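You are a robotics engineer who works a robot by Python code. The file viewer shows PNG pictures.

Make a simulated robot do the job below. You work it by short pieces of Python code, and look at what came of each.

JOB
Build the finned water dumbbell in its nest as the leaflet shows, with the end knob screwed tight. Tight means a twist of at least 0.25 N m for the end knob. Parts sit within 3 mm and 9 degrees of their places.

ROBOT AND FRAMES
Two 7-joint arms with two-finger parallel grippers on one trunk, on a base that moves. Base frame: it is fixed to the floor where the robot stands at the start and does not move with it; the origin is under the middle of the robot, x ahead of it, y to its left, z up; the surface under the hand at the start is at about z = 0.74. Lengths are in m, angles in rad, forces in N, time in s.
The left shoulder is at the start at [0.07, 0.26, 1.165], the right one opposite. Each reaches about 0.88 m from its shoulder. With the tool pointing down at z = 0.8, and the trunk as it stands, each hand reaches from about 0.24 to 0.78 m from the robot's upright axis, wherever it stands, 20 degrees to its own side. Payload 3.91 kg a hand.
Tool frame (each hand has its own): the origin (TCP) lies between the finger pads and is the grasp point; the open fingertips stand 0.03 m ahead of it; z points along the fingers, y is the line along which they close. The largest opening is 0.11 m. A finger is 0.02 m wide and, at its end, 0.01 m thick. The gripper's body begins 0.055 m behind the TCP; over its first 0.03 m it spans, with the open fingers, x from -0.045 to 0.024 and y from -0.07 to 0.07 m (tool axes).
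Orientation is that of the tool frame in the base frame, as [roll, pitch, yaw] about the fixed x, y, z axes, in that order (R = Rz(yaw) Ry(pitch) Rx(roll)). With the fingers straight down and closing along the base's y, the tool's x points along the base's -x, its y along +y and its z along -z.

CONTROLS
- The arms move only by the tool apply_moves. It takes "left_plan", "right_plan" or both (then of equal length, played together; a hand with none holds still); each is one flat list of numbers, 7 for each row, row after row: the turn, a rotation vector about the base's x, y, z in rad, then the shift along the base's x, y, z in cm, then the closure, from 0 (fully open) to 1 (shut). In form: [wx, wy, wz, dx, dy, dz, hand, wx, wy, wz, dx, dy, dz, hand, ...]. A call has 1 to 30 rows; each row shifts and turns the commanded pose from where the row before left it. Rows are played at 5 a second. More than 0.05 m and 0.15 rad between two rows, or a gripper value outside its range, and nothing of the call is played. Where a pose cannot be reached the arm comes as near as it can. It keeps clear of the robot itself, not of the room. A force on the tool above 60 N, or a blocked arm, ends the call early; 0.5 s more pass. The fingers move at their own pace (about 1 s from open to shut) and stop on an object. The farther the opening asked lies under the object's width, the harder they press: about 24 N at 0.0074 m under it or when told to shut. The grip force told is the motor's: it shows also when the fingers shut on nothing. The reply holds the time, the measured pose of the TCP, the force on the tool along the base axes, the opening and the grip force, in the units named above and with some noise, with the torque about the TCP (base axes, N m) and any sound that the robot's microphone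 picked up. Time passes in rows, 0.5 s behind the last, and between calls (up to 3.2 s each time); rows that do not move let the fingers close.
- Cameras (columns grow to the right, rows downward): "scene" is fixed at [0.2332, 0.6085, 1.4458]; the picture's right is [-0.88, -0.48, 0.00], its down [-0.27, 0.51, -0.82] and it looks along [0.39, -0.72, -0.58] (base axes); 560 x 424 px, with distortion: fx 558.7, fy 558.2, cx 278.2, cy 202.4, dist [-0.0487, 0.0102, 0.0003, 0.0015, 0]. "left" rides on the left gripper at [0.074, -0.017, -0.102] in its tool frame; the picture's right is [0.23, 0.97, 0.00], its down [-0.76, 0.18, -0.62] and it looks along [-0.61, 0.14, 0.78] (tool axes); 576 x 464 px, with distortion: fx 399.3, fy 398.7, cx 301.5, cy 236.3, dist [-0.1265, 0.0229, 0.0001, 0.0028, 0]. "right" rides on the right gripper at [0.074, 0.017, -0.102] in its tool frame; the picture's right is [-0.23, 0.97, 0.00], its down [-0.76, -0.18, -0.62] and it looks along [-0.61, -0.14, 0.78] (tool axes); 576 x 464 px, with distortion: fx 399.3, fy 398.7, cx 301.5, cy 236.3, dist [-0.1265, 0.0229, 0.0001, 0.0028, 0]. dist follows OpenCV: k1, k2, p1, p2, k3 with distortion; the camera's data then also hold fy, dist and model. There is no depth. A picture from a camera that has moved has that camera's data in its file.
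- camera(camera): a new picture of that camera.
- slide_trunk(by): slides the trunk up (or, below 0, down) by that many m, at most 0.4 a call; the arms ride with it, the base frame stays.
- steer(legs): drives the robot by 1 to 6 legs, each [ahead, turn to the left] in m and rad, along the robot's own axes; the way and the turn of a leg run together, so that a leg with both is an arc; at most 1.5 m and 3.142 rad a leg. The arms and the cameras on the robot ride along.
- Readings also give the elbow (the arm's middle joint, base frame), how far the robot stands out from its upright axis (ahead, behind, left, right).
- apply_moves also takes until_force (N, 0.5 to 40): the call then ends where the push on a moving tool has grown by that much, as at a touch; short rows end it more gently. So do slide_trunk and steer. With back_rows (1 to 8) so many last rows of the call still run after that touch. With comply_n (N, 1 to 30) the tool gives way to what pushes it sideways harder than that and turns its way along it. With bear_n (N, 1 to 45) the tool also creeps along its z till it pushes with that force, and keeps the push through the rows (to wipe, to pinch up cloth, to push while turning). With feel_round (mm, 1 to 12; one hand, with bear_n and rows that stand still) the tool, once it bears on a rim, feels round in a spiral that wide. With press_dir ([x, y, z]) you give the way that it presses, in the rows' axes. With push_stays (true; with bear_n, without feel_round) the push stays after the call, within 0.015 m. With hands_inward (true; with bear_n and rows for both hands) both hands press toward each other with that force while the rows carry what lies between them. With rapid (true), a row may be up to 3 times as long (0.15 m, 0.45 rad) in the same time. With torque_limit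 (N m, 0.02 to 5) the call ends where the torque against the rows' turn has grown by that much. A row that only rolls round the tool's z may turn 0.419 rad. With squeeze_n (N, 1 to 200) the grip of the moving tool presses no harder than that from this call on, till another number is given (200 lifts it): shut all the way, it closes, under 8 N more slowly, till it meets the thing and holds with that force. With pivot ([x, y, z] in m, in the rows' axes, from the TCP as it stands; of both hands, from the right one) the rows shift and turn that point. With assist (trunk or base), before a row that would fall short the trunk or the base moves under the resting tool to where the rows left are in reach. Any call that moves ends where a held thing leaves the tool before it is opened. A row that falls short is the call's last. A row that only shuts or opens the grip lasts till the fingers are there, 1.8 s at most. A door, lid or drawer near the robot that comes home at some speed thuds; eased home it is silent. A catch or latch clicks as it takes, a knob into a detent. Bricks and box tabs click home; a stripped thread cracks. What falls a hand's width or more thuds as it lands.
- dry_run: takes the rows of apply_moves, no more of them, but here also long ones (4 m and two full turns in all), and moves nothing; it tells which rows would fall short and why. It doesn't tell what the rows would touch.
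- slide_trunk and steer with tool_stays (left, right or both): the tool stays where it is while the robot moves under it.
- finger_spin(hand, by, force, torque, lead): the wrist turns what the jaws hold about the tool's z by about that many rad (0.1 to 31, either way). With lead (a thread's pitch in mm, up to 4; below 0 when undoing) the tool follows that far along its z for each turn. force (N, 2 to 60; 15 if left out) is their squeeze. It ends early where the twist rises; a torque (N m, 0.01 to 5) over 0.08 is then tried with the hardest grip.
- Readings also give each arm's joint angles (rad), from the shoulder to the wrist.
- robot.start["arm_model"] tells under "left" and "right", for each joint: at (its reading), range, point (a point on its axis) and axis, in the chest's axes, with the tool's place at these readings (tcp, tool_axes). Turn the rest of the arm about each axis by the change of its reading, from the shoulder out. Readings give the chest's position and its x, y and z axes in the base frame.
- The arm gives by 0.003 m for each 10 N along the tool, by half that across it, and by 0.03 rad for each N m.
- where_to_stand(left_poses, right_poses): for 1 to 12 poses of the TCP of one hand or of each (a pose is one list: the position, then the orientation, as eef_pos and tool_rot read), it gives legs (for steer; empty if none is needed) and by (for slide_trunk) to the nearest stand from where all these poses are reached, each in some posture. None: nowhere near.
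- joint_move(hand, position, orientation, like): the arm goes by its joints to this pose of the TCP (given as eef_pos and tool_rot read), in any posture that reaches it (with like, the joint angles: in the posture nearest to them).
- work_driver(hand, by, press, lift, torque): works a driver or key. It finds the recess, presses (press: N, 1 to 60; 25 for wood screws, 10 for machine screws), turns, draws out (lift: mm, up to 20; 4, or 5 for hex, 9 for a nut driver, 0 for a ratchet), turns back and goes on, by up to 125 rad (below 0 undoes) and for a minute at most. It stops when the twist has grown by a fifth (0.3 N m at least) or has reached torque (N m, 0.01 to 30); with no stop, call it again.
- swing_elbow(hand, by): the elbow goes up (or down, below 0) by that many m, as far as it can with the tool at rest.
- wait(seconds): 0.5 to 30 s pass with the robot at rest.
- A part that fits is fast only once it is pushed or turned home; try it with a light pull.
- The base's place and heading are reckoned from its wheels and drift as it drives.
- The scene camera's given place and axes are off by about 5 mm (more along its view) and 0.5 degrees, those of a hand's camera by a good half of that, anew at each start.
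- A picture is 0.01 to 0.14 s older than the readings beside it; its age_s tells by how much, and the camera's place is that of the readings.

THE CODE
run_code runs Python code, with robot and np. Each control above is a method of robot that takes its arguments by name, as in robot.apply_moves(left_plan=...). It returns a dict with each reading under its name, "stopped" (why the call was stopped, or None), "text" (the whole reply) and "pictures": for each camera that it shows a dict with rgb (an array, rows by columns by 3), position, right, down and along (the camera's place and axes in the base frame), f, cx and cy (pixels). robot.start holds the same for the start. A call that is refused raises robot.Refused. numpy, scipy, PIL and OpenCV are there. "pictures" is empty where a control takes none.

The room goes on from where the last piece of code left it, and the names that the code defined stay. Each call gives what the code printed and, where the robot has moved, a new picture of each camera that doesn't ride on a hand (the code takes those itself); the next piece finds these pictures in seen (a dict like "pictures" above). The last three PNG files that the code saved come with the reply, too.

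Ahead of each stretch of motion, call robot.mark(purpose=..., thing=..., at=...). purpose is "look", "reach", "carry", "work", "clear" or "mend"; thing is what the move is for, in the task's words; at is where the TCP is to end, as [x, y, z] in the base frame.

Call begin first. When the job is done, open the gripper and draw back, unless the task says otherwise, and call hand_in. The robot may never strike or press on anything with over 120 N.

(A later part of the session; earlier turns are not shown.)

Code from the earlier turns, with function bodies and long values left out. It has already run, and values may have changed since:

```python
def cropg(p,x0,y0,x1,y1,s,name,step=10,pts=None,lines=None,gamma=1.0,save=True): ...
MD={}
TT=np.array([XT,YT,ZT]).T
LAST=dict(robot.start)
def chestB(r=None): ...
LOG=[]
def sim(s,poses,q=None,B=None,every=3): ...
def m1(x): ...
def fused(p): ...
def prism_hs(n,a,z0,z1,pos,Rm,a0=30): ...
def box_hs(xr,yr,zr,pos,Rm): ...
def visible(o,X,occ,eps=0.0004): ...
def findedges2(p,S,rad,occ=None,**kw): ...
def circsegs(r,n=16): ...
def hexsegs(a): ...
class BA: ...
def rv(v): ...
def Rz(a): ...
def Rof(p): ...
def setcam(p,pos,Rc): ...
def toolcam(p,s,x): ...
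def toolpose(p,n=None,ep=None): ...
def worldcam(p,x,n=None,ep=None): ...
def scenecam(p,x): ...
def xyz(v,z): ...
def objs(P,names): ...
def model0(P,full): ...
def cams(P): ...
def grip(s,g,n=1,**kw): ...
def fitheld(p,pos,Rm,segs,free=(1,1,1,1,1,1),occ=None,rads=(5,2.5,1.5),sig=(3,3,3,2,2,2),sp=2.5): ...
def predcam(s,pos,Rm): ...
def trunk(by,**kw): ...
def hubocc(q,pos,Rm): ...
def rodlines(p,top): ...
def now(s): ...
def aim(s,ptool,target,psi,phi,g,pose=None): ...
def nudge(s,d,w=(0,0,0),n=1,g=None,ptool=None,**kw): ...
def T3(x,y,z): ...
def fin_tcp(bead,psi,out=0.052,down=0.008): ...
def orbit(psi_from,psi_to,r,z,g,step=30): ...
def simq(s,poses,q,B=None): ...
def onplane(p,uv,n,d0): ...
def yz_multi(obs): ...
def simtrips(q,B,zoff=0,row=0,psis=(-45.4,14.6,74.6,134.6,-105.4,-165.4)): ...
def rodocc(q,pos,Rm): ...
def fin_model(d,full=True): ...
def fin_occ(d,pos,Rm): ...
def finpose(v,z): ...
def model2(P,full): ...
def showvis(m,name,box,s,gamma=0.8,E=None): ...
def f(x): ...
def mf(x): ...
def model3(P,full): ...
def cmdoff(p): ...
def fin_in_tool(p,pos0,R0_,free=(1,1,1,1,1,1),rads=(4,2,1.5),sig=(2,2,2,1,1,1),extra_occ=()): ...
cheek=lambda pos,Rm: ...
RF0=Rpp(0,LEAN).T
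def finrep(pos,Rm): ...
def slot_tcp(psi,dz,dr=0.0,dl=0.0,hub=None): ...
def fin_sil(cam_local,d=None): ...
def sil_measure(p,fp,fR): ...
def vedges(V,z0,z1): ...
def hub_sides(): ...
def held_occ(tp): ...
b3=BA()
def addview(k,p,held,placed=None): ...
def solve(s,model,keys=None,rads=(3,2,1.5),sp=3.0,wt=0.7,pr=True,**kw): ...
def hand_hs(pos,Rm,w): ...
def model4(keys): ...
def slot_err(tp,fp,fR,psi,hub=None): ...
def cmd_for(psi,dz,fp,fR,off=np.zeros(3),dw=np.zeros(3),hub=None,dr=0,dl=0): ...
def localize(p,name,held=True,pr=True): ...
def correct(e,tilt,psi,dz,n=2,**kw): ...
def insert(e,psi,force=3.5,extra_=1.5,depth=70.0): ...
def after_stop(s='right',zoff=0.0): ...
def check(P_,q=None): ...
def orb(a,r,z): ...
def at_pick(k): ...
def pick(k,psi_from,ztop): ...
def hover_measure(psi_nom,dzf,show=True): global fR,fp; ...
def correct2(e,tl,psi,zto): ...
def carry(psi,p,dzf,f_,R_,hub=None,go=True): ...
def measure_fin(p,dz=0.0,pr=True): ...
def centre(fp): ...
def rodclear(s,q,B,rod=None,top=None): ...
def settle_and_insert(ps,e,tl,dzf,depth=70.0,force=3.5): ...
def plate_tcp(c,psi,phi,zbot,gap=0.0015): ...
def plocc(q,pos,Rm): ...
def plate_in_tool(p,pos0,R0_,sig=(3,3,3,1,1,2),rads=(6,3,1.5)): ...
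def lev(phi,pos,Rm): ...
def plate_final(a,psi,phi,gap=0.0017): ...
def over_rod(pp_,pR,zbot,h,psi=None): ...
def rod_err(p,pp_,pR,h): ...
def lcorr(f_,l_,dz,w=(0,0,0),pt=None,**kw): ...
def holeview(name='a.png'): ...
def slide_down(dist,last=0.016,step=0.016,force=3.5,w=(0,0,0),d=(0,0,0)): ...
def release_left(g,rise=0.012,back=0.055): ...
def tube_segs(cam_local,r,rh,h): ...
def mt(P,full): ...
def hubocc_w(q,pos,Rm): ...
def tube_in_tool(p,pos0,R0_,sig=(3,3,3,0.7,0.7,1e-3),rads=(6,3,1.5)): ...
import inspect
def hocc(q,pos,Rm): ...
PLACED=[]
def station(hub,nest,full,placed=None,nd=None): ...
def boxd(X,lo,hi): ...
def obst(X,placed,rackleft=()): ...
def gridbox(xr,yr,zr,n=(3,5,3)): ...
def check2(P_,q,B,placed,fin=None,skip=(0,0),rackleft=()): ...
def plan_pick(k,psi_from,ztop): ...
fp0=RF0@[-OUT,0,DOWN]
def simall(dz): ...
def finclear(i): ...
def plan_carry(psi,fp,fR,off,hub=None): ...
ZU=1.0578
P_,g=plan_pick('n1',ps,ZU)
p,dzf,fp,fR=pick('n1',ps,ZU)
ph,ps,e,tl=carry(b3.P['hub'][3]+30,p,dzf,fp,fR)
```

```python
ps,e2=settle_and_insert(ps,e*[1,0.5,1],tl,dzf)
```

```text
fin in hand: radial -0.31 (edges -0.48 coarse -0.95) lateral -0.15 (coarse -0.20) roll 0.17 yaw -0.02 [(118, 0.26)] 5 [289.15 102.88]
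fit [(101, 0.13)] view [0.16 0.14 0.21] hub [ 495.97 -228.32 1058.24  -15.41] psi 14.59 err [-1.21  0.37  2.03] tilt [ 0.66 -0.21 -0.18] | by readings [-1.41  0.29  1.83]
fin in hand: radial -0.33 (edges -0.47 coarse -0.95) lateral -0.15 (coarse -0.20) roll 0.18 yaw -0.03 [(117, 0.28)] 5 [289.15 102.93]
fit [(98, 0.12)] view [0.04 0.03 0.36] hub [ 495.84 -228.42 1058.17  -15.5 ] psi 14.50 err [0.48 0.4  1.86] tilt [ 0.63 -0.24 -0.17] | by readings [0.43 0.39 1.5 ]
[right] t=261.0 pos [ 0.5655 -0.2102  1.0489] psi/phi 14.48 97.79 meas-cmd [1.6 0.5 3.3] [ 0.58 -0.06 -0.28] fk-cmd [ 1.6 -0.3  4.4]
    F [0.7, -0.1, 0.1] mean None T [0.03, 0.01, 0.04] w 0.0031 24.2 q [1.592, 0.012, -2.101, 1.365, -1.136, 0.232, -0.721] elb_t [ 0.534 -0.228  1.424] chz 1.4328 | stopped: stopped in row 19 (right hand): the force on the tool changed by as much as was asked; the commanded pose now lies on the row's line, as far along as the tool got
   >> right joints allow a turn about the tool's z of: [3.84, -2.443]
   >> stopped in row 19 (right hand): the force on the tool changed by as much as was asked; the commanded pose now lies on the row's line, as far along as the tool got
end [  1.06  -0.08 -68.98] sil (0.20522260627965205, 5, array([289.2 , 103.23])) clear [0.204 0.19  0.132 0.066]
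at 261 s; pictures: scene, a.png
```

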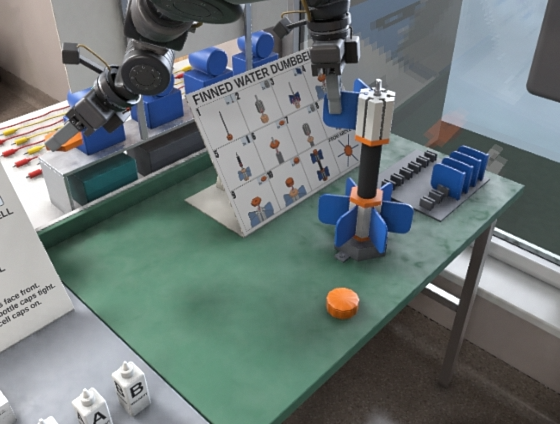

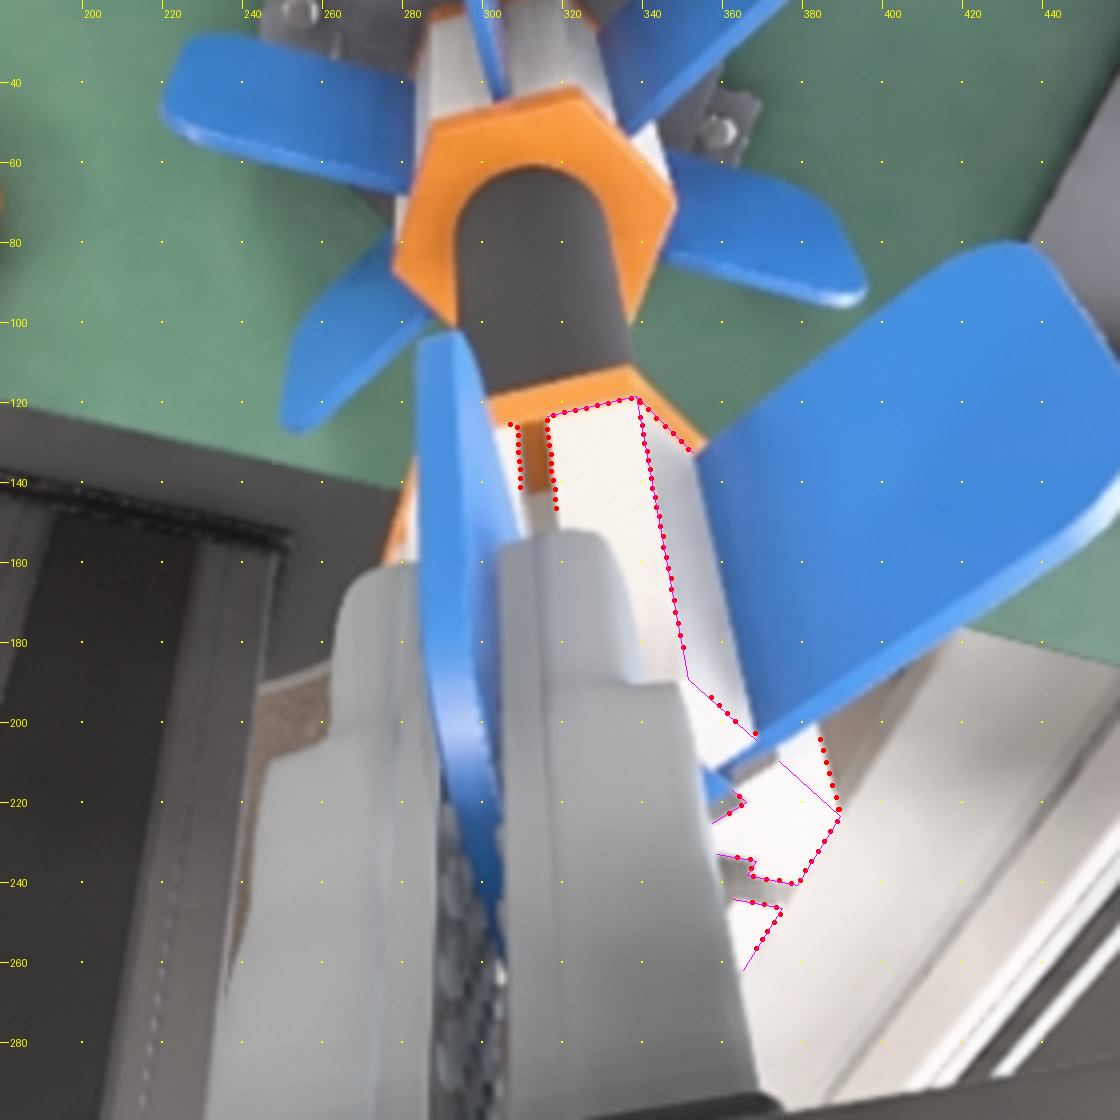

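```python
def nextfin(k,left):
    global p,dzf,fp,fR
    PLACED.append((ps,ZU))
    P_,g=plan_pick(k,ps,ZU); q,ok,c=check2(P_,np.array(LAST['right_joint angles']),chestB(),PLACED,None,(3,3),left)
    assert ok and c[:2].min()>0.015
    p,dzf,fp,fR=pick(k,ps,ZU)
    cropg(p,180,20,460,300,2.5,'a.png',step=20)
nextfin('n2',['n3'])
```

```text
19 rows ok True clear arm/body/fingers/fin [0.056 0.037 0.005 9.   ] margin 0.26 elbow y -0.47 dq 0.12 [ 1.11  0.55 -2.23  1.16 -0.7   0.03 -0.83]
19 rows ok True clear [0.203 0.19  0.132 0.064] margin 0.26 elbow y -0.47 tcp r 0.054 [ 1.11  0.55 -2.23  1.16 -0.7   0.03 -0.83]
[right] t=266.6 pos [ 0.4125 -0.4752  0.8051] psi/phi -15.97 98.14 meas-cmd [ 1.   1.7 -1.5] [ 0.29  0.06 -0.27] fk-cmd [ 1.1  1.9 -1.1]
    F [-0.2, 0.0, 0.6] mean None T [0.02, -0.01, 0.03] w 0.0265 0.2 q [1.082, 0.562, -2.15, 1.152, -0.754, 0.01, -0.873] elb_t [ 0.437 -0.431  1.255] chz 1.4292 | stopped: None
   >> right joints allow a turn about the tool's z of: [6.283, -2.269]
fin: bead top [-54.25  -0.14   8.73] bead bottom centre [-51.85  -0.35 -60.48] tilt [-0.18 -0.04  0.24]
fin in hand: radial -0.33 (edges 0.50 coarse -0.69) lateral -1.39 (coarse -1.31) roll 0.01 yaw 0.01 [(269, 0.38)] 5 [292.37 101.79]
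at 267 s; pictures: scene, a.png
```

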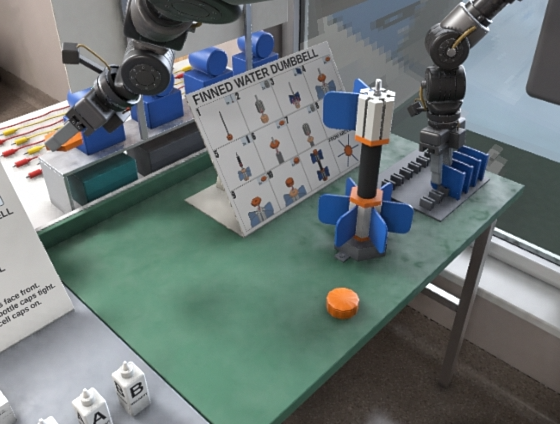

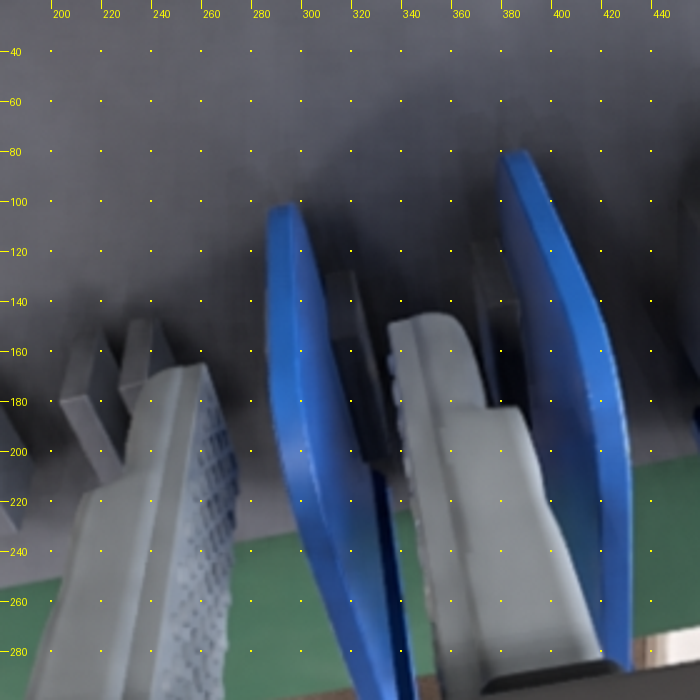

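```python
centre(fp)
ph,ps,e,tl=carry(b3.P['hub'][3]+90,p,dzf,fp,fR)
```

```text
centring by -0.0012040636992621237
off [-2.3 -1.8  0.8]
24 rows ok True clear [0.207 0.193 0.126 0.062] margin 0.16 elbow y -0.48 tcp r 0.006 [ 1.61 -0.08 -2.09  1.62 -1.19  0.03 -1.44]
every row is in reach
[right] t=272.4 pos [ 0.5127 -0.1612  1.13  ] psi/phi 74.40 98.02 meas-cmd [ 0.2  0.6 -0.9] [ 0.03  0.2  -0.1 ] fk-cmd [0.6 1.  0.3]
    F [0.7, 0.6, 0.7] mean None T [-0.05, 0.0, 0.0] w 0.0033 24.0 q [1.801, -0.07, -2.047, 1.74, -1.187, 0.182, -1.361] elb_t [ 0.522 -0.2    1.506] chz 1.4332 | stopped: None
   >> right joints allow a turn about the tool's z of: [4.363, -1.745]
fin in hand: radial -0.07 (edges -0.18 coarse -0.69) lateral -0.31 (coarse -0.20) roll 0.22 yaw -0.05 [(135, 0.25)] 5 [289.32 101.8 ]
fit [(116, 0.11)] view [ 0.01 -0.03  0.24] hub [ 495.8  -228.32 1058.12  -15.44] psi 74.56 err [-1.14  1.98 12.33] tilt [ 0.45  0.01 -0.22] | by readings [-1.12  2.01 12.09]
at 272 s; pictures: scene, a.png
```

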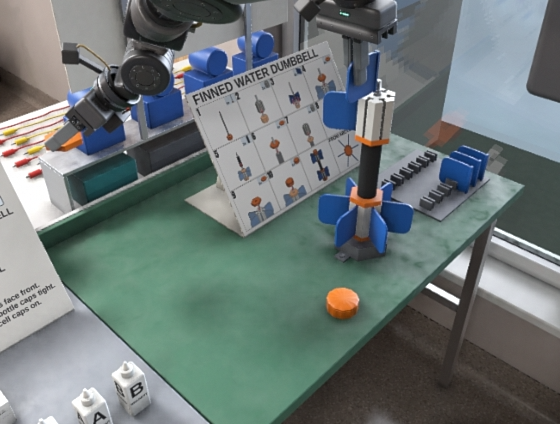

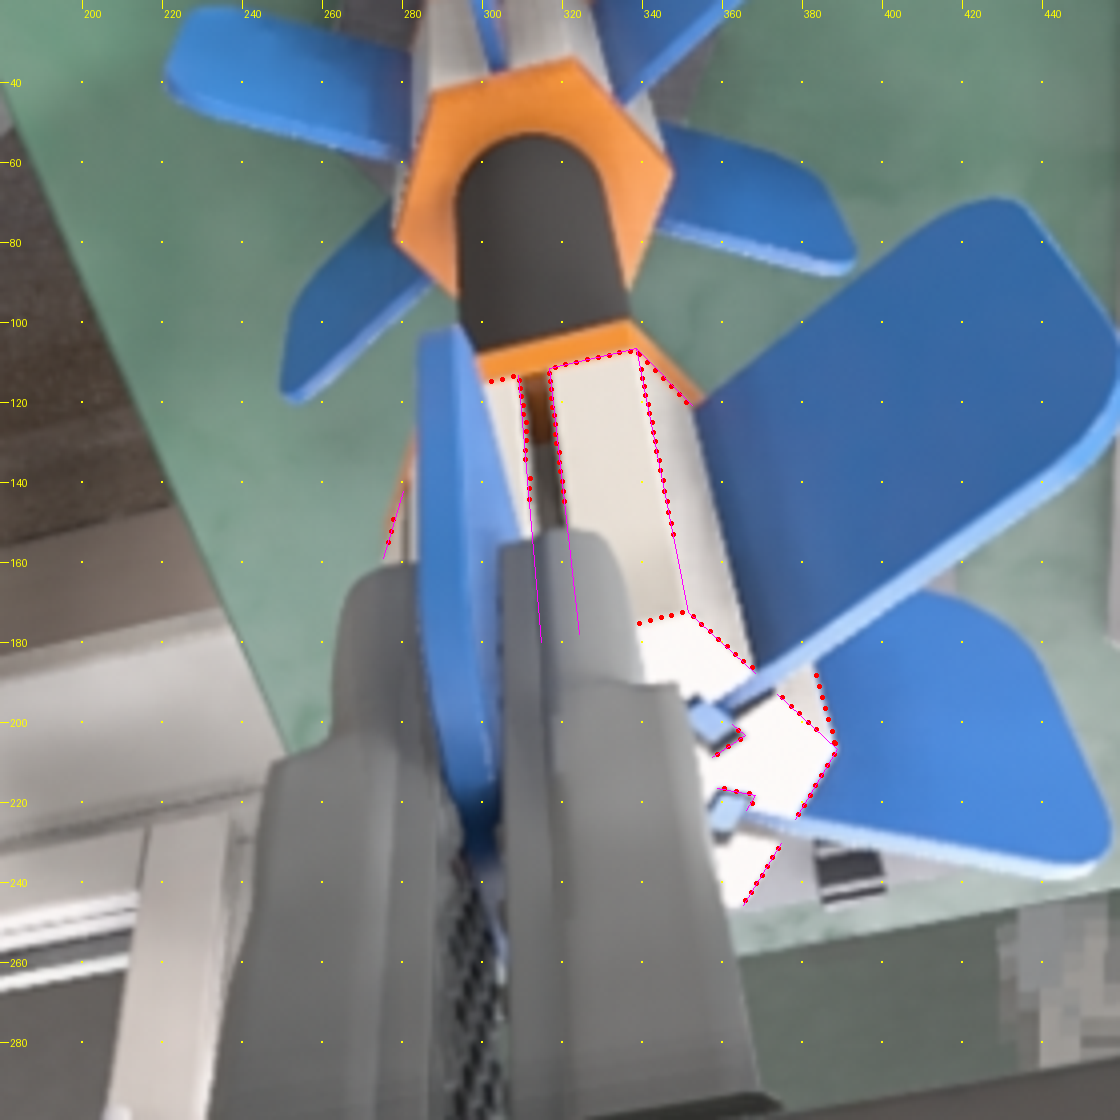

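```python
ps,e2=settle_and_insert(ps,e,tl,dzf)
```

```text
fin in hand: radial 0.11 (edges -0.08 coarse -0.69) lateral -0.36 (coarse -0.20) roll 0.19 yaw -0.04 [(132, 0.34)] 5 [289.4  101.45]
fit [(97, 0.15)] view [0.03 0.02 0.25] hub [ 495.7  -228.38 1058.07  -15.26] psi 74.74 err [-0.06  0.31  2.37] tilt [ 0.48  0.07 -0.42] | by readings [-0.09  0.34  2.12]
[right] t=277.8 pos [ 0.5144 -0.1605  1.0502] psi/phi 74.38 98.02 meas-cmd [0.2 0.5 2.5] [ 0.06  0.31 -0.12] fk-cmd [1.6 0.9 3.4]
    F [0.2, -0.5, -1.3] mean None T [-0.02, -0.02, 0.0] w 0.0033 24.1 q [1.641, -0.112, -2.145, 1.614, -1.126, 0.07, -1.421] elb_t [ 0.528 -0.184  1.44 ] chz 1.4332 | stopped: stopped in row 19 (right hand): the force on the tool changed by as much as was asked; the commanded pose now lies on the row's line, as far along as the tool got
   >> right joints allow a turn about the tool's z of: [4.538, -1.745]
   >> stopped in row 19 (right hand): the force on the tool changed by as much as was asked; the commanded pose now lies on the row's line, as far along as the tool got
end [  0.04  -0.14 -68.16] sil (0.01725452612759095, 5, array([289.53, 102.12])) clear [0.21  0.205 0.129 0.066]
at 278 s; pictures: scene, a.png
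```

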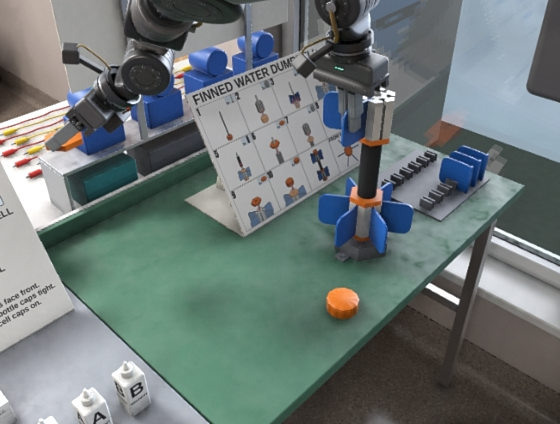

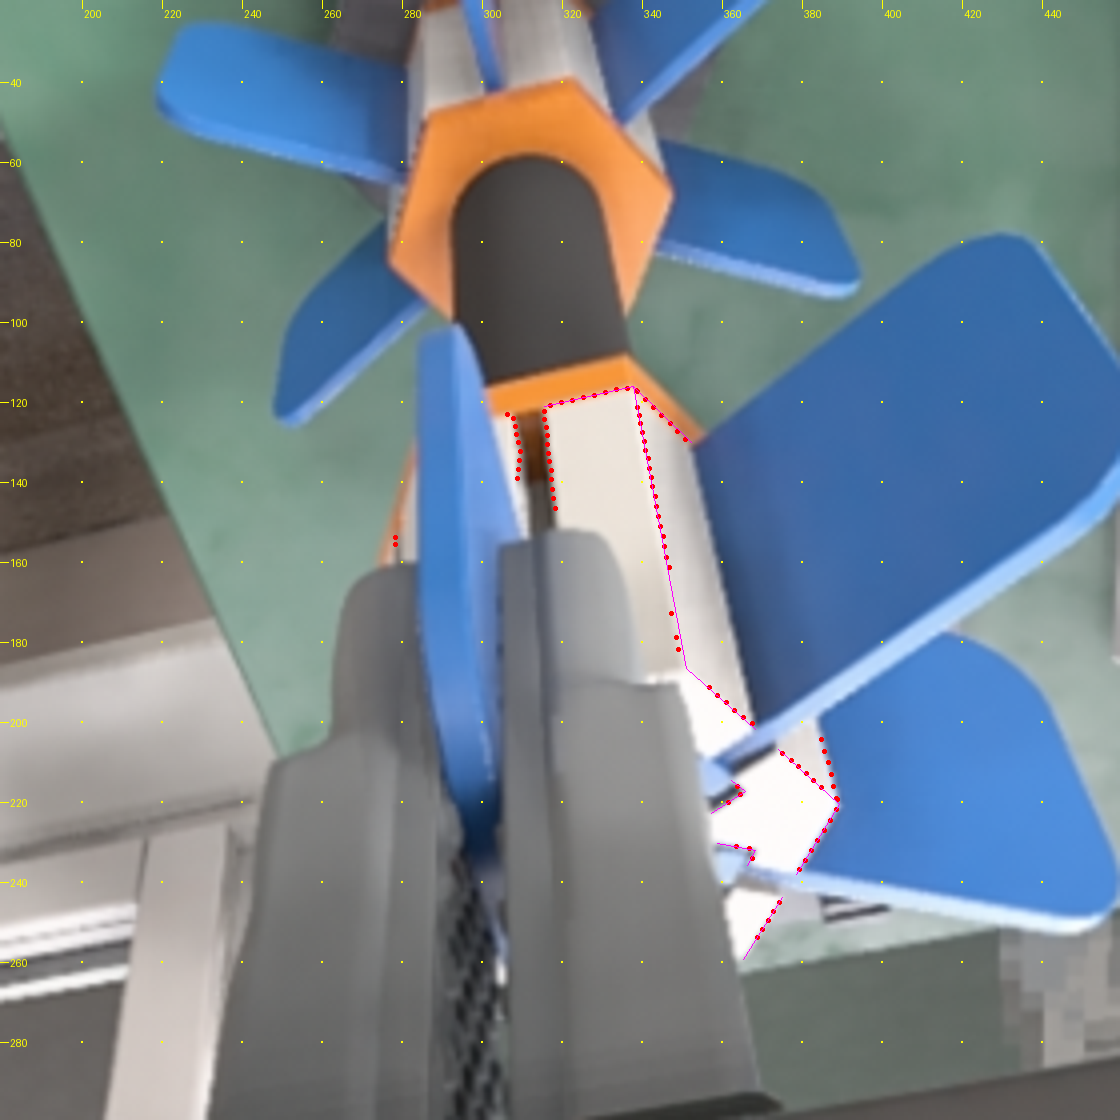

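```python
nextfin('n3',['n4'])
```

```text
21 rows ok True clear arm/body/fingers/fin [0.057 0.037 0.005 9.   ] margin 0.26 elbow y -0.49 dq 0.13 [ 1.1   0.59 -2.23  1.11 -0.69  0.08 -0.9 ]
21 rows ok True clear [0.209 0.204 0.128 0.064] margin 0.26 elbow y -0.49 tcp r 0.005 [ 1.1   0.59 -2.23  1.11 -0.69  0.08 -0.9 ]
[right] t=282.6 pos [ 0.4028 -0.5119  0.8071] psi/phi -16.05 98.02 meas-cmd [ 0.9 -0.2  0.5] [ 0.42 -0.1  -0.35] fk-cmd [0.6 1.3 1.3]
    F [0.3, -1.3, 0.1] mean None T [0.02, -0.01, 0.02] w 0.0263 0.2 q [1.065, 0.613, -2.135, 1.103, -0.742, 0.051, -0.958] elb_t [ 0.43  -0.441  1.264] chz 1.4332 | stopped: None
   >> right joints allow a turn about the tool's z of: [6.283, -2.269]
fin: bead top [-53.68   0.91   7.65] bead bottom centre [-51.32   0.41 -61.56] tilt [-0.43 -0.01  0.28]
fin in hand: radial 0.24 (edges 1.40 coarse -0.30) lateral -0.64 (coarse -0.46) roll -0.13 yaw 0.00 [(269, 0.31)] 5 [290.26  99.63]
at 283 s; pictures: scene, a.png
```

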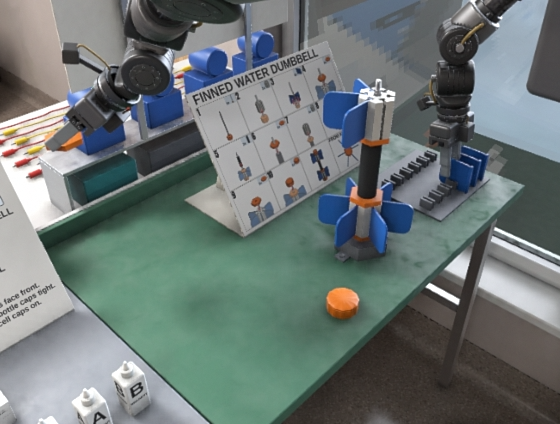

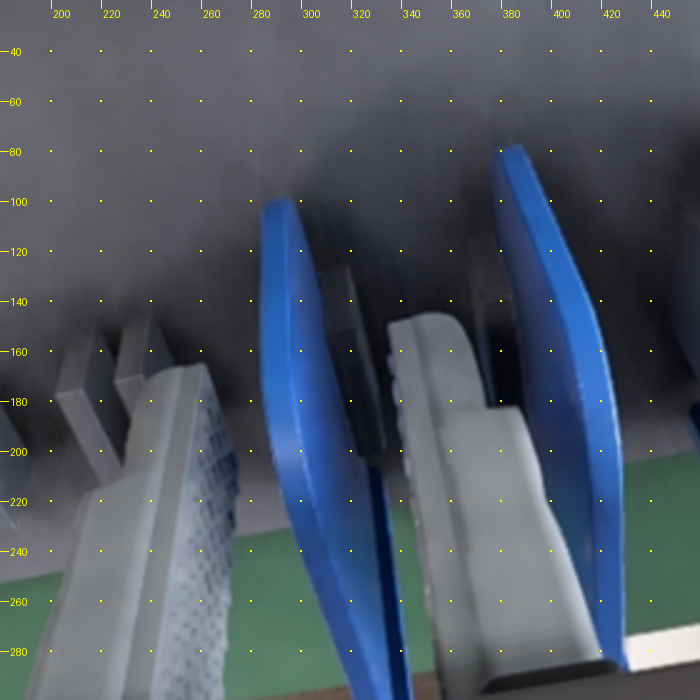

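```python
centre(fp)
ph,ps,e,tl=carry(b3.P['hub'][3]+150,p,dzf,fp,fR)
```

```text
off [-1.5 -0.9 -0.3]
29 rows ok True clear [0.202 0.189 0.13  0.065] margin 0.18 elbow y -0.50 tcp r 0.069 [ 1.59  0.01 -2.09  2.02 -1.2  -0.28 -2.2 ]
every row is in reach
[right] t=289.0 pos [ 0.4462 -0.1778  1.1311] psi/phi 134.65 97.85 meas-cmd [1.6 1.5 0.3] [-0.16  0.37 -0.09] fk-cmd [2.1 1.6 1.4]
    F [0.3, 0.6, -0.3] mean None T [-0.02, 0.04, 0.0] w 0.0035 23.3 q [1.787, 0.019, -1.99, 2.138, -1.23, -0.098, -2.11] elb_t [ 0.526 -0.229  1.504] chz 1.4332 | stopped: None
   >> right joints allow a turn about the tool's z of: [5.061, -0.873]
fin in hand: radial 0.02 (edges -0.60 coarse -0.30) lateral -0.13 (coarse -0.20) roll -0.03 yaw -0.02 [(115, 0.29)] 5 [289.21 100.4 ]
fit [(105, 0.18)] view [-0.    0.05  0.07] hub [ 495.71 -228.54 1058.05  -14.93] psi 135.07 err [ 0.66 -0.33 11.9 ] tilt [ 0.31 -0.06 -0.49] | by readings [ 0.62 -0.28 11.83]
at 289 s; pictures: scene, a.png
```

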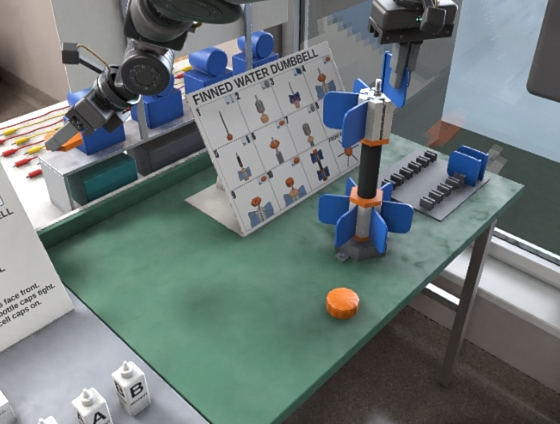

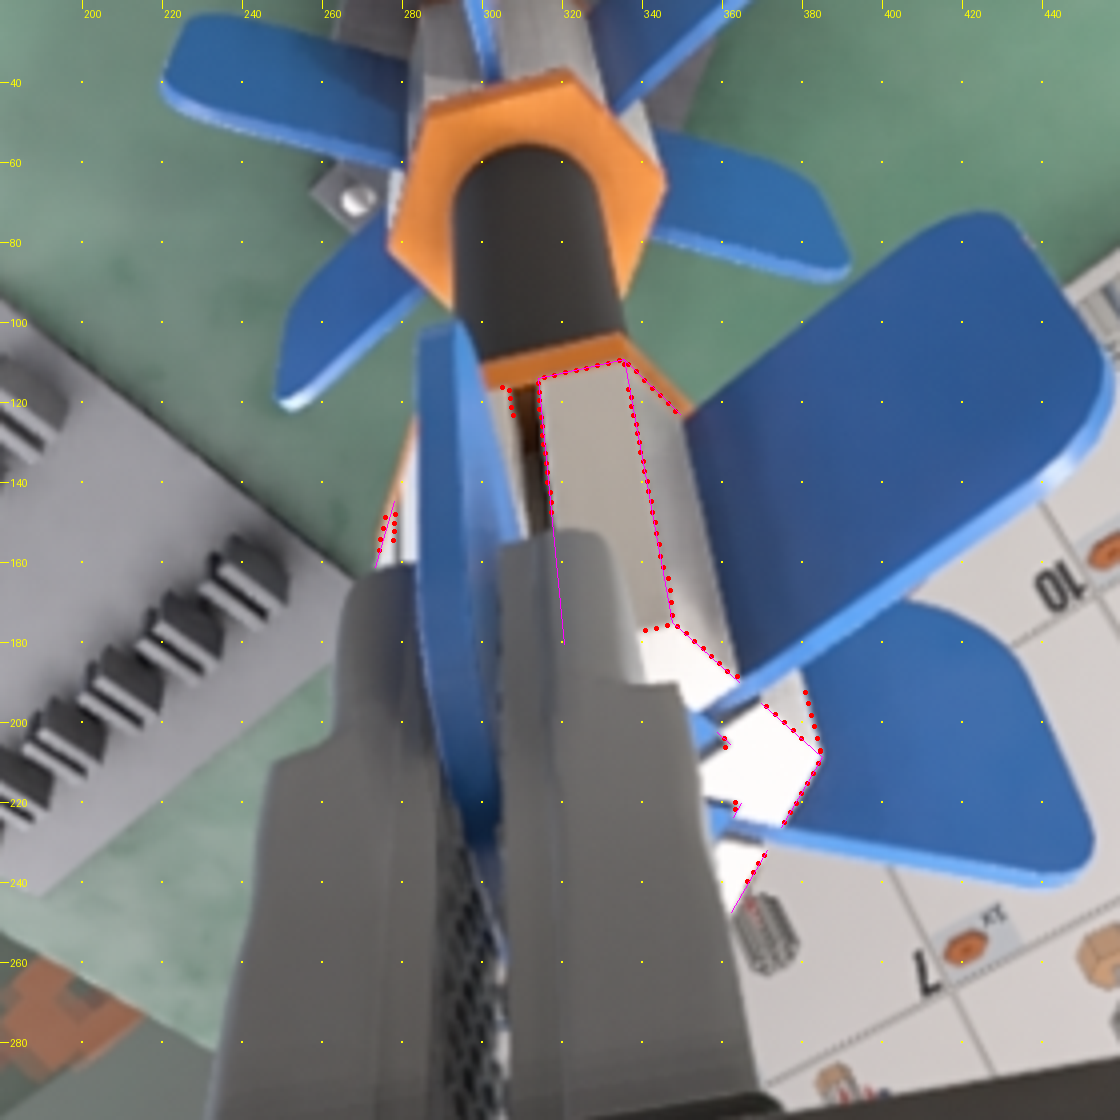

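```python
ps,e2=settle_and_insert(ps,e*[0.6,0.5,1],tl,dzf)
```

```text
fin in hand: radial 0.11 (edges -0.74 coarse -0.30) lateral -0.13 (coarse -0.20) roll -0.01 yaw -0.04 [(117, 0.31)] 5 [289.15 100.19]
fit [(97, 0.12)] view [-0.06 -0.07 -0.06] hub [ 495.89 -228.33 1058.07  -14.75] psi 135.25 err [1.05 1.04 3.82] tilt [ 0.29 -0.08 -0.65] | by readings [1.05 0.96 3.89]
fin in hand: radial 0.10 (edges -0.61 coarse -0.30) lateral -0.14 (coarse -0.20) roll -0.01 yaw -0.03 [(118, 0.33)] 5 [289.06  99.78]
fit [(95, 0.14)] view [-0.06 -0.03  0.04] hub [ 496.07 -228.23 1058.06  -14.73] psi 135.27 err [-0.18  0.57  1.41] tilt [ 0.27 -0.04 -0.72] | by readings [-0.2   0.51  1.37]
[right] t=295.4 pos [ 0.4474 -0.1775  1.0519] psi/phi 134.49 97.91 meas-cmd [1.4 1.8 5.5] [-0.16  0.29 -0.25] fk-cmd [1.4 0.8 5.2]
    F [1.0, -0.6, -0.8] mean None T [0.01, -0.04, 0.04] w 0.0035 23.6 q [1.616, -0.01, -2.114, 2.009, -1.171, -0.257, -2.199] elb_t [ 0.533 -0.22   1.433] chz 1.4332 | stopped: stopped in row 19 (right hand): the force on the tool changed by as much as was asked; the commanded pose now lies on the row's line, as far along as the tool got
   >> right joints allow a turn about the tool's z of: [5.236, -0.873]
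   >> stopped in row 19 (right hand): the force on the tool changed by as much as was asked; the commanded pose now lies on the row's line, as far along as the tool got
end [ -0.54  -0.23 -68.03] sil (0.17431164718865777, 5, array([289.14, 100.51])) clear [0.205 0.193 0.131 0.065]
at 295 s; pictures: scene, a.png
```

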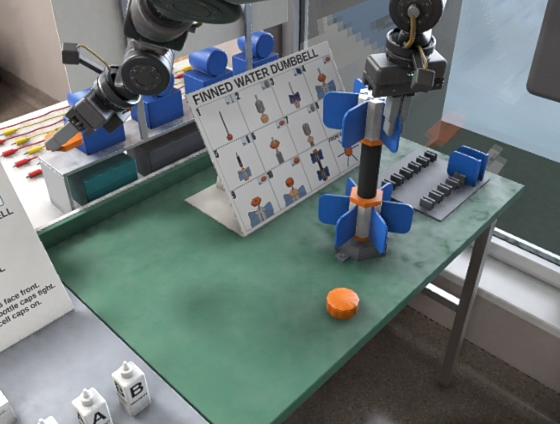

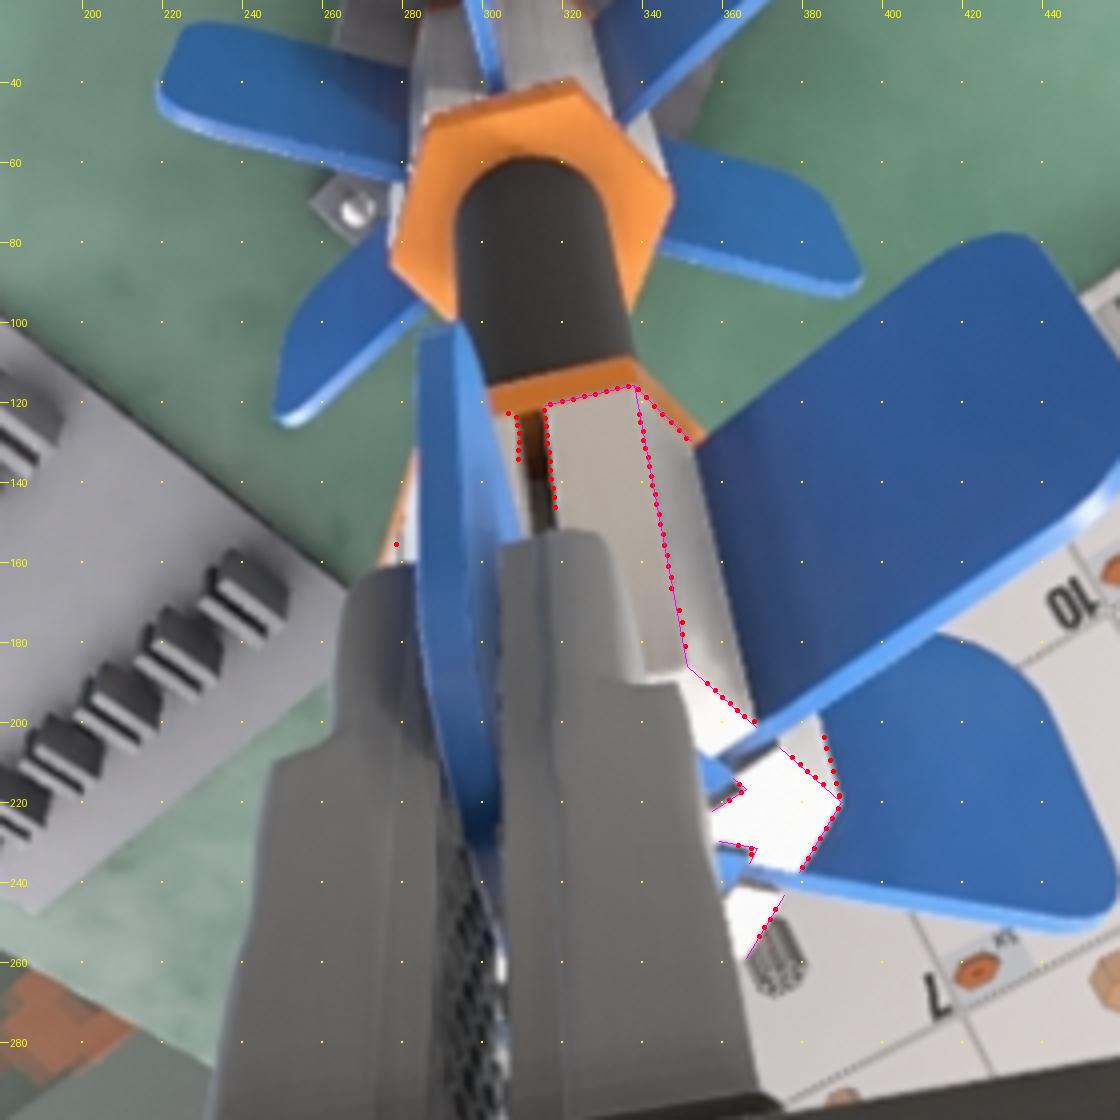

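```python
nextfin('n4',['n5'])
P_=carry(b3.P['hub'][3]-150,p,dzf,fp,fR,go=False)
check2(P_,np.array(LAST['right_joint angles']),chestB(),PLACED,(fp0,RF0),(1,3),['n5'])
```

```text
28 rows ok True clear arm/body/fingers/fin [0.058 0.039 0.005 9.   ] margin 0.23 elbow y -0.50 dq 0.15 [ 1.07  0.64 -2.19  1.05 -0.7   0.11 -1.  ]
28 rows ok True clear [0.205 0.192 0.132 0.066] margin 0.23 elbow y -0.50 tcp r 0.057 [ 1.07  0.64 -2.19  1.05 -0.7   0.11 -1.  ]
[right] t=301.8 pos [ 0.3929 -0.5458  0.8096] psi/phi -15.82 97.85 meas-cmd [0.8 0.6 3. ] [ 0.37 -0.26 -0.12] fk-cmd [0.8 0.2 2.8]
    F [-0.1, 0.3, -0.5] mean None T [0.0, -0.01, 0.01] w 0.0261 0.0 q [1.042, 0.66, -2.091, 1.04, -0.756, 0.082, -1.059] elb_t [ 0.417 -0.459  1.26 ] chz 1.4332 | stopped: None
   >> right joints allow a turn about the tool's z of: [6.283, -2.094]
fin: bead top [-53.95   0.8    5.76] bead bottom centre [-51.71   0.36 -63.46] tilt [-0.37  0.09  0.16]
fin in hand: radial 0.04 (edges 0.94 coarse -0.26) lateral -0.58 (coarse -0.44) roll -0.13 yaw -0.03 [(276, 0.35)] 5 [290.21  97.86]
off [-1.8 -1.  -2.3]
29 rows ok True clear [0.194 0.174 0.136 0.066] margin 0.02 elbow y -0.54 tcp r 0.073 [ 1.38  0.4  -1.83  2.17 -1.34 -0.46  2.79]
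every row is in reach
26 rows ok True clear arm/body/fingers/fin [0.131 0.064 0.02  0.022] margin 0.02 elbow y -0.54 dq 0.23 [ 1.58  0.4  -1.75  2.32 -1.41 -0.25  2.96]
at 302 s; pictures: scene, a.png
```

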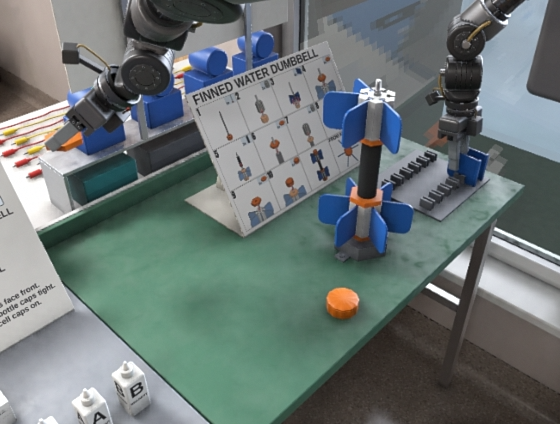

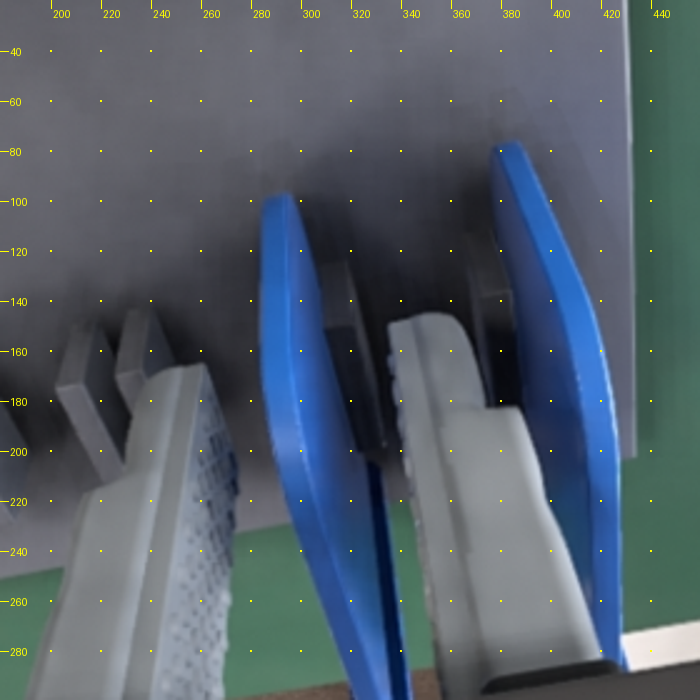

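```python
print(MD['right'][4].T)
sim('right',P_+[(P_[-1][0]-[0,0,z],P_[-1][1],1) for z in (0.04,0.082)],every=1)
# the lower -165 carry as it really ran
for r_,c_ in LOG:
    if 'right_joint angles' in r_ and r_['right_joint angles'][6]>2.3: print(r_['clock'],r_['right_eef_pos'],r_['right_joint angles'],np.round(np.array(r_['right_elbow'])@TT,2))
```

```text
[[-1.1519 -0.4014 -2.5656  0.0349 -1.4661 -2.0071 -3.002 ]
 [ 2.9671  2.5656  2.5656  2.5133  1.4661  2.0071  3.002 ]]
0 True [ 0.52  -0.426  0.826] [ 1.08  0.69 -2.09  1.12 -0.79  0.05 -1.04] elb [ 0.42 -0.47  1.27] j5 [ 0.56 -0.42  1.09] clr 0.257
1 True [ 0.52  -0.424  0.865] [ 1.16  0.77 -2.07  1.28 -0.86  0.   -0.99] elb [ 0.41 -0.49  1.3 ] j5 [ 0.56 -0.42  1.13] clr 0.263
2 True [ 0.518 -0.416  0.903] [ 1.24  0.82 -2.05  1.42 -0.93 -0.04 -0.91] elb [ 0.41 -0.51  1.33] j5 [ 0.56 -0.42  1.17] clr 0.268
3 True [ 0.516 -0.404  0.94 ] [ 1.3   0.87 -2.01  1.55 -1.01 -0.06 -0.76] elb [ 0.41 -0.52  1.35] j5 [ 0.56 -0.41  1.2 ] clr 0.258
4 True [ 0.514 -0.389  0.97 ] [ 1.34  0.9  -1.97  1.65 -1.08 -0.07 -0.56] elb [ 0.4  -0.53  1.36] j5 [ 0.55 -0.4   1.23] clr 0.252
5 True [ 0.512 -0.375  0.993] [ 1.37  0.92 -1.93  1.73 -1.12 -0.07 -0.38] elb [ 0.4  -0.53  1.37] j5 [ 0.55 -0.39  1.26] clr 0.247
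6 True [ 0.509 -0.362  1.011] [ 1.39  0.93 -1.9   1.8  -1.16 -0.07 -0.19] elb [ 0.4  -0.53  1.38] j5 [ 0.55 -0.38  1.28] clr 0.239
7 True [ 0.507 -0.349  1.028] [ 1.41  0.94 -1.87  1.86 -1.19 -0.07 -0.01] elb [ 0.4  -0.54  1.38] j5 [ 0.54 -0.38  1.29] clr 0.230
8 True [ 0.505 -0.337  1.043] [ 1.43  0.94 -1.84  1.92 -1.21 -0.07  0.18] elb [ 0.4  -0.54  1.39] j5 [ 0.54 -0.37  1.31] clr 0.222
9 True [ 0.503 -0.324  1.058] [ 1.44  0.94 -1.81  1.97 -1.23 -0.07  0.36] elb [ 0.4  -0.54  1.39] j5 [ 0.53 -0.36  1.32] clr 0.215
10 True [ 0.501 -0.312  1.072] [ 1.46  0.94 -1.79  2.03 -1.24 -0.08  0.55] elb [ 0.4  -0.54  1.4 ] j5 [ 0.52 -0.35  1.34] clr 0.209
11 True [ 0.499 -0.299  1.086] [ 1.48  0.93 -1.77  2.08 -1.26 -0.08  0.75] elb [ 0.4  -0.53  1.4 ] j5 [ 0.52 -0.34  1.35] clr 0.204
12 True [ 0.497 -0.287  1.101] [ 1.5   0.91 -1.75  2.13 -1.28 -0.08  0.95] elb [ 0.41 -0.53  1.41] j5 [ 0.51 -0.33  1.36] clr 0.201
13 True [ 0.495 -0.274  1.117] [ 1.53  0.9  -1.73  2.18 -1.3  -0.07  1.15] elb [ 0.41 -0.53  1.42] j5 [ 0.5  -0.31  1.38] clr 0.199
14 True [ 0.493 -0.262  1.133] [ 1.56  0.87 -1.71  2.23 -1.32 -0.07  1.36] elb [ 0.42 -0.52  1.43] j5 [ 0.5 -0.3  1.4] clr 0.200
15 True [ 0.491 -0.25   1.147] [ 1.59  0.84 -1.69  2.28 -1.34 -0.06  1.57] elb [ 0.43 -0.51  1.44] j5 [ 0.49 -0.29  1.41] clr 0.200
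16 True [ 0.489 -0.237  1.156] [ 1.61  0.81 -1.69  2.31 -1.35 -0.07  1.77] elb [ 0.44 -0.5   1.44] j5 [ 0.48 -0.27  1.42] clr 0.198
17 True [ 0.485 -0.224  1.159] [ 1.62  0.77 -1.68  2.34 -1.36 -0.09  1.98] elb [ 0.45 -0.49  1.44] j5 [ 0.48 -0.26  1.42] clr 0.193
18 True [ 0.482 -0.212  1.162] [ 1.63  0.72 -1.69  2.37 -1.37 -0.11  2.18] elb [ 0.46 -0.48  1.45] j5 [ 0.47 -0.24  1.43] clr 0.188
19 True [ 0.478 -0.198  1.164] [ 1.64  0.67 -1.69  2.4  -1.38 -0.12  2.39] elb [ 0.47 -0.46  1.45] j5 [ 0.46 -0.23  1.43] clr 0.183
20 True [ 0.473 -0.182  1.165] [ 1.65  0.6  -1.7   2.42 -1.4  -0.14  2.61] elb [ 0.48 -0.44  1.45] j5 [ 0.46 -0.21  1.43] clr 0.178
21 True [ 0.468 -0.161  1.164] [ 1.65  0.51 -1.71  2.43 -1.41 -0.16  2.85] elb [ 0.5  -0.41  1.46] j5 [ 0.45 -0.18  1.43] clr 0.170
22 True [ 0.473 -0.139  1.153] [ 1.63  0.43 -1.72  2.37 -1.42 -0.19  2.94] elb [ 0.51 -0.38  1.45] j5 [ 0.46 -0.15  1.42] clr 0.151
23 True [ 0.476 -0.129  1.147] [ 1.62  0.4  -1.73  2.34 -1.42 -0.21  2.98] elb [ 0.51 -0.37  1.44] j5 [ 0.46 -0.14  1.41] clr 0.143
24 True [ 0.476 -0.129  1.137] [ 1.59  0.4  -1.74  2.33 -1.42 -0.23  2.96] elb [ 0.51 -0.37  1.44] j5 [ 0.46 -0.14  1.4 ] clr 0.134
25 True [ 0.476 -0.129  1.131] [ 1.58  0.4  -1.75  2.32 -1.41 -0.25  2.96] elb [ 0.51 -0.37  1.43] j5 [ 0.46 -0.14  1.4 ] clr 0.128
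26 True [ 0.476 -0.129  1.091] [ 1.48  0.4  -1.79  2.26 -1.39 -0.36  2.88] elb [ 0.51 -0.37  1.39] j5 [ 0.47 -0.14  1.35] clr 0.095
27 True [ 0.476 -0.129  1.049] [ 1.38  0.4  -1.82  2.17 -1.35 -0.46  2.79] elb [ 0.51 -0.37  1.36] j5 [ 0.48 -0.14  1.31] clr 0.066
120.7 [0.4268, -0.2446, 0.9217] [1.281, 0.386, -1.909, 2.026, -1.206, -0.562, 2.63] [ 0.5  -0.36  1.25]
121.6 [0.4297, -0.2483, 0.9122] [1.265, 0.398, -1.911, 2.002, -1.182, -0.569, 2.578] [ 0.49 -0.37  1.24]
126.4 [0.4276, -0.2466, 0.8401] [1.122, 0.389, -1.953, 1.805, -0.997, -0.632, 2.342] [ 0.47 -0.36  1.2 ]
127.1 [0.4276, -0.2466, 0.84] [1.122, 0.389, -1.953, 1.803, -0.997, -0.632, 2.342] [ 0.47 -0.36  1.2 ]
at 302 s; pictures: none, as the robot has not moved
```

```python
exec(inspect.getsource(plan_carry).replace("(psi>50 or psi<-150)","(psi>50)").replace("cmd_for(psi,0.028,","cmd_for(psi,0.024,"))
P_=carry(b3.P['hub'][3]-150,p,dzf,fp,fR,go=False)
q,ok,c=check2(P_,np.array(LAST['right_joint angles']),chestB(),PLACED,(fp,RF0),(1,3),['n5'])
assert ok and c.min()>0.009
centre(fp)
ph,ps,e,tl=carry(b3.P['hub'][3]-150,p,dzf,fp,fR)
```

```text
off [-1.8 -1.  -2.3]
29 rows ok True clear [0.194 0.174 0.136 0.066] margin 0.03 elbow y -0.54 tcp r 0.073 [ 1.38  0.4  -1.82  2.17 -1.35 -0.46  2.79]
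every row is in reach
26 rows ok True clear arm/body/fingers/fin [0.131 0.064 0.02  0.022] margin 0.03 elbow y -0.54 dq 0.23 [ 1.57  0.4  -1.74  2.32 -1.42 -0.25  2.95]
off [-1.8 -1.  -2.3]
29 rows ok True clear [0.194 0.174 0.136 0.066] margin 0.03 elbow y -0.54 tcp r 0.073 [ 1.38  0.4  -1.82  2.17 -1.35 -0.46  2.79]
every row is in reach
[right] t=308.1 pos [ 0.4273 -0.2476  1.1303] psi/phi -164.68 98.08 meas-cmd [ 1.2  0.3 -0.4] [-0.07 -0.1   0.05] fk-cmd [ 1.3 -0.8  0.8]
    F [0.0, 0.0, 0.1] mean None T [-0.01, -0.03, 0.0] w 0.0033 23.8 q [1.716, 0.36, -1.943, 2.321, -1.218, -0.255, 2.953] elb_t [ 0.514 -0.353  1.475] chz 1.4332 | stopped: None
   >> right joints allow a turn about the tool's z of: [0.0, -5.934]
fin in hand: radial -0.17 (edges -1.53 coarse -0.68) lateral 0.09 (coarse -0.20) roll -0.10 yaw -0.03 [(112, 0.34)] 5 [288.91  98.65]
fit [(115, 0.15)] view [-0.07  0.14 -0.15] hub [ 496.28 -228.69 1058.09  -14.8 ] psi -164.80 err [1.66 0.91 9.46] tilt [0.02 0.11 0.02] | by readings [1.64 1.07 9.6 ]
at 308 s; pictures: scene, a.png
```

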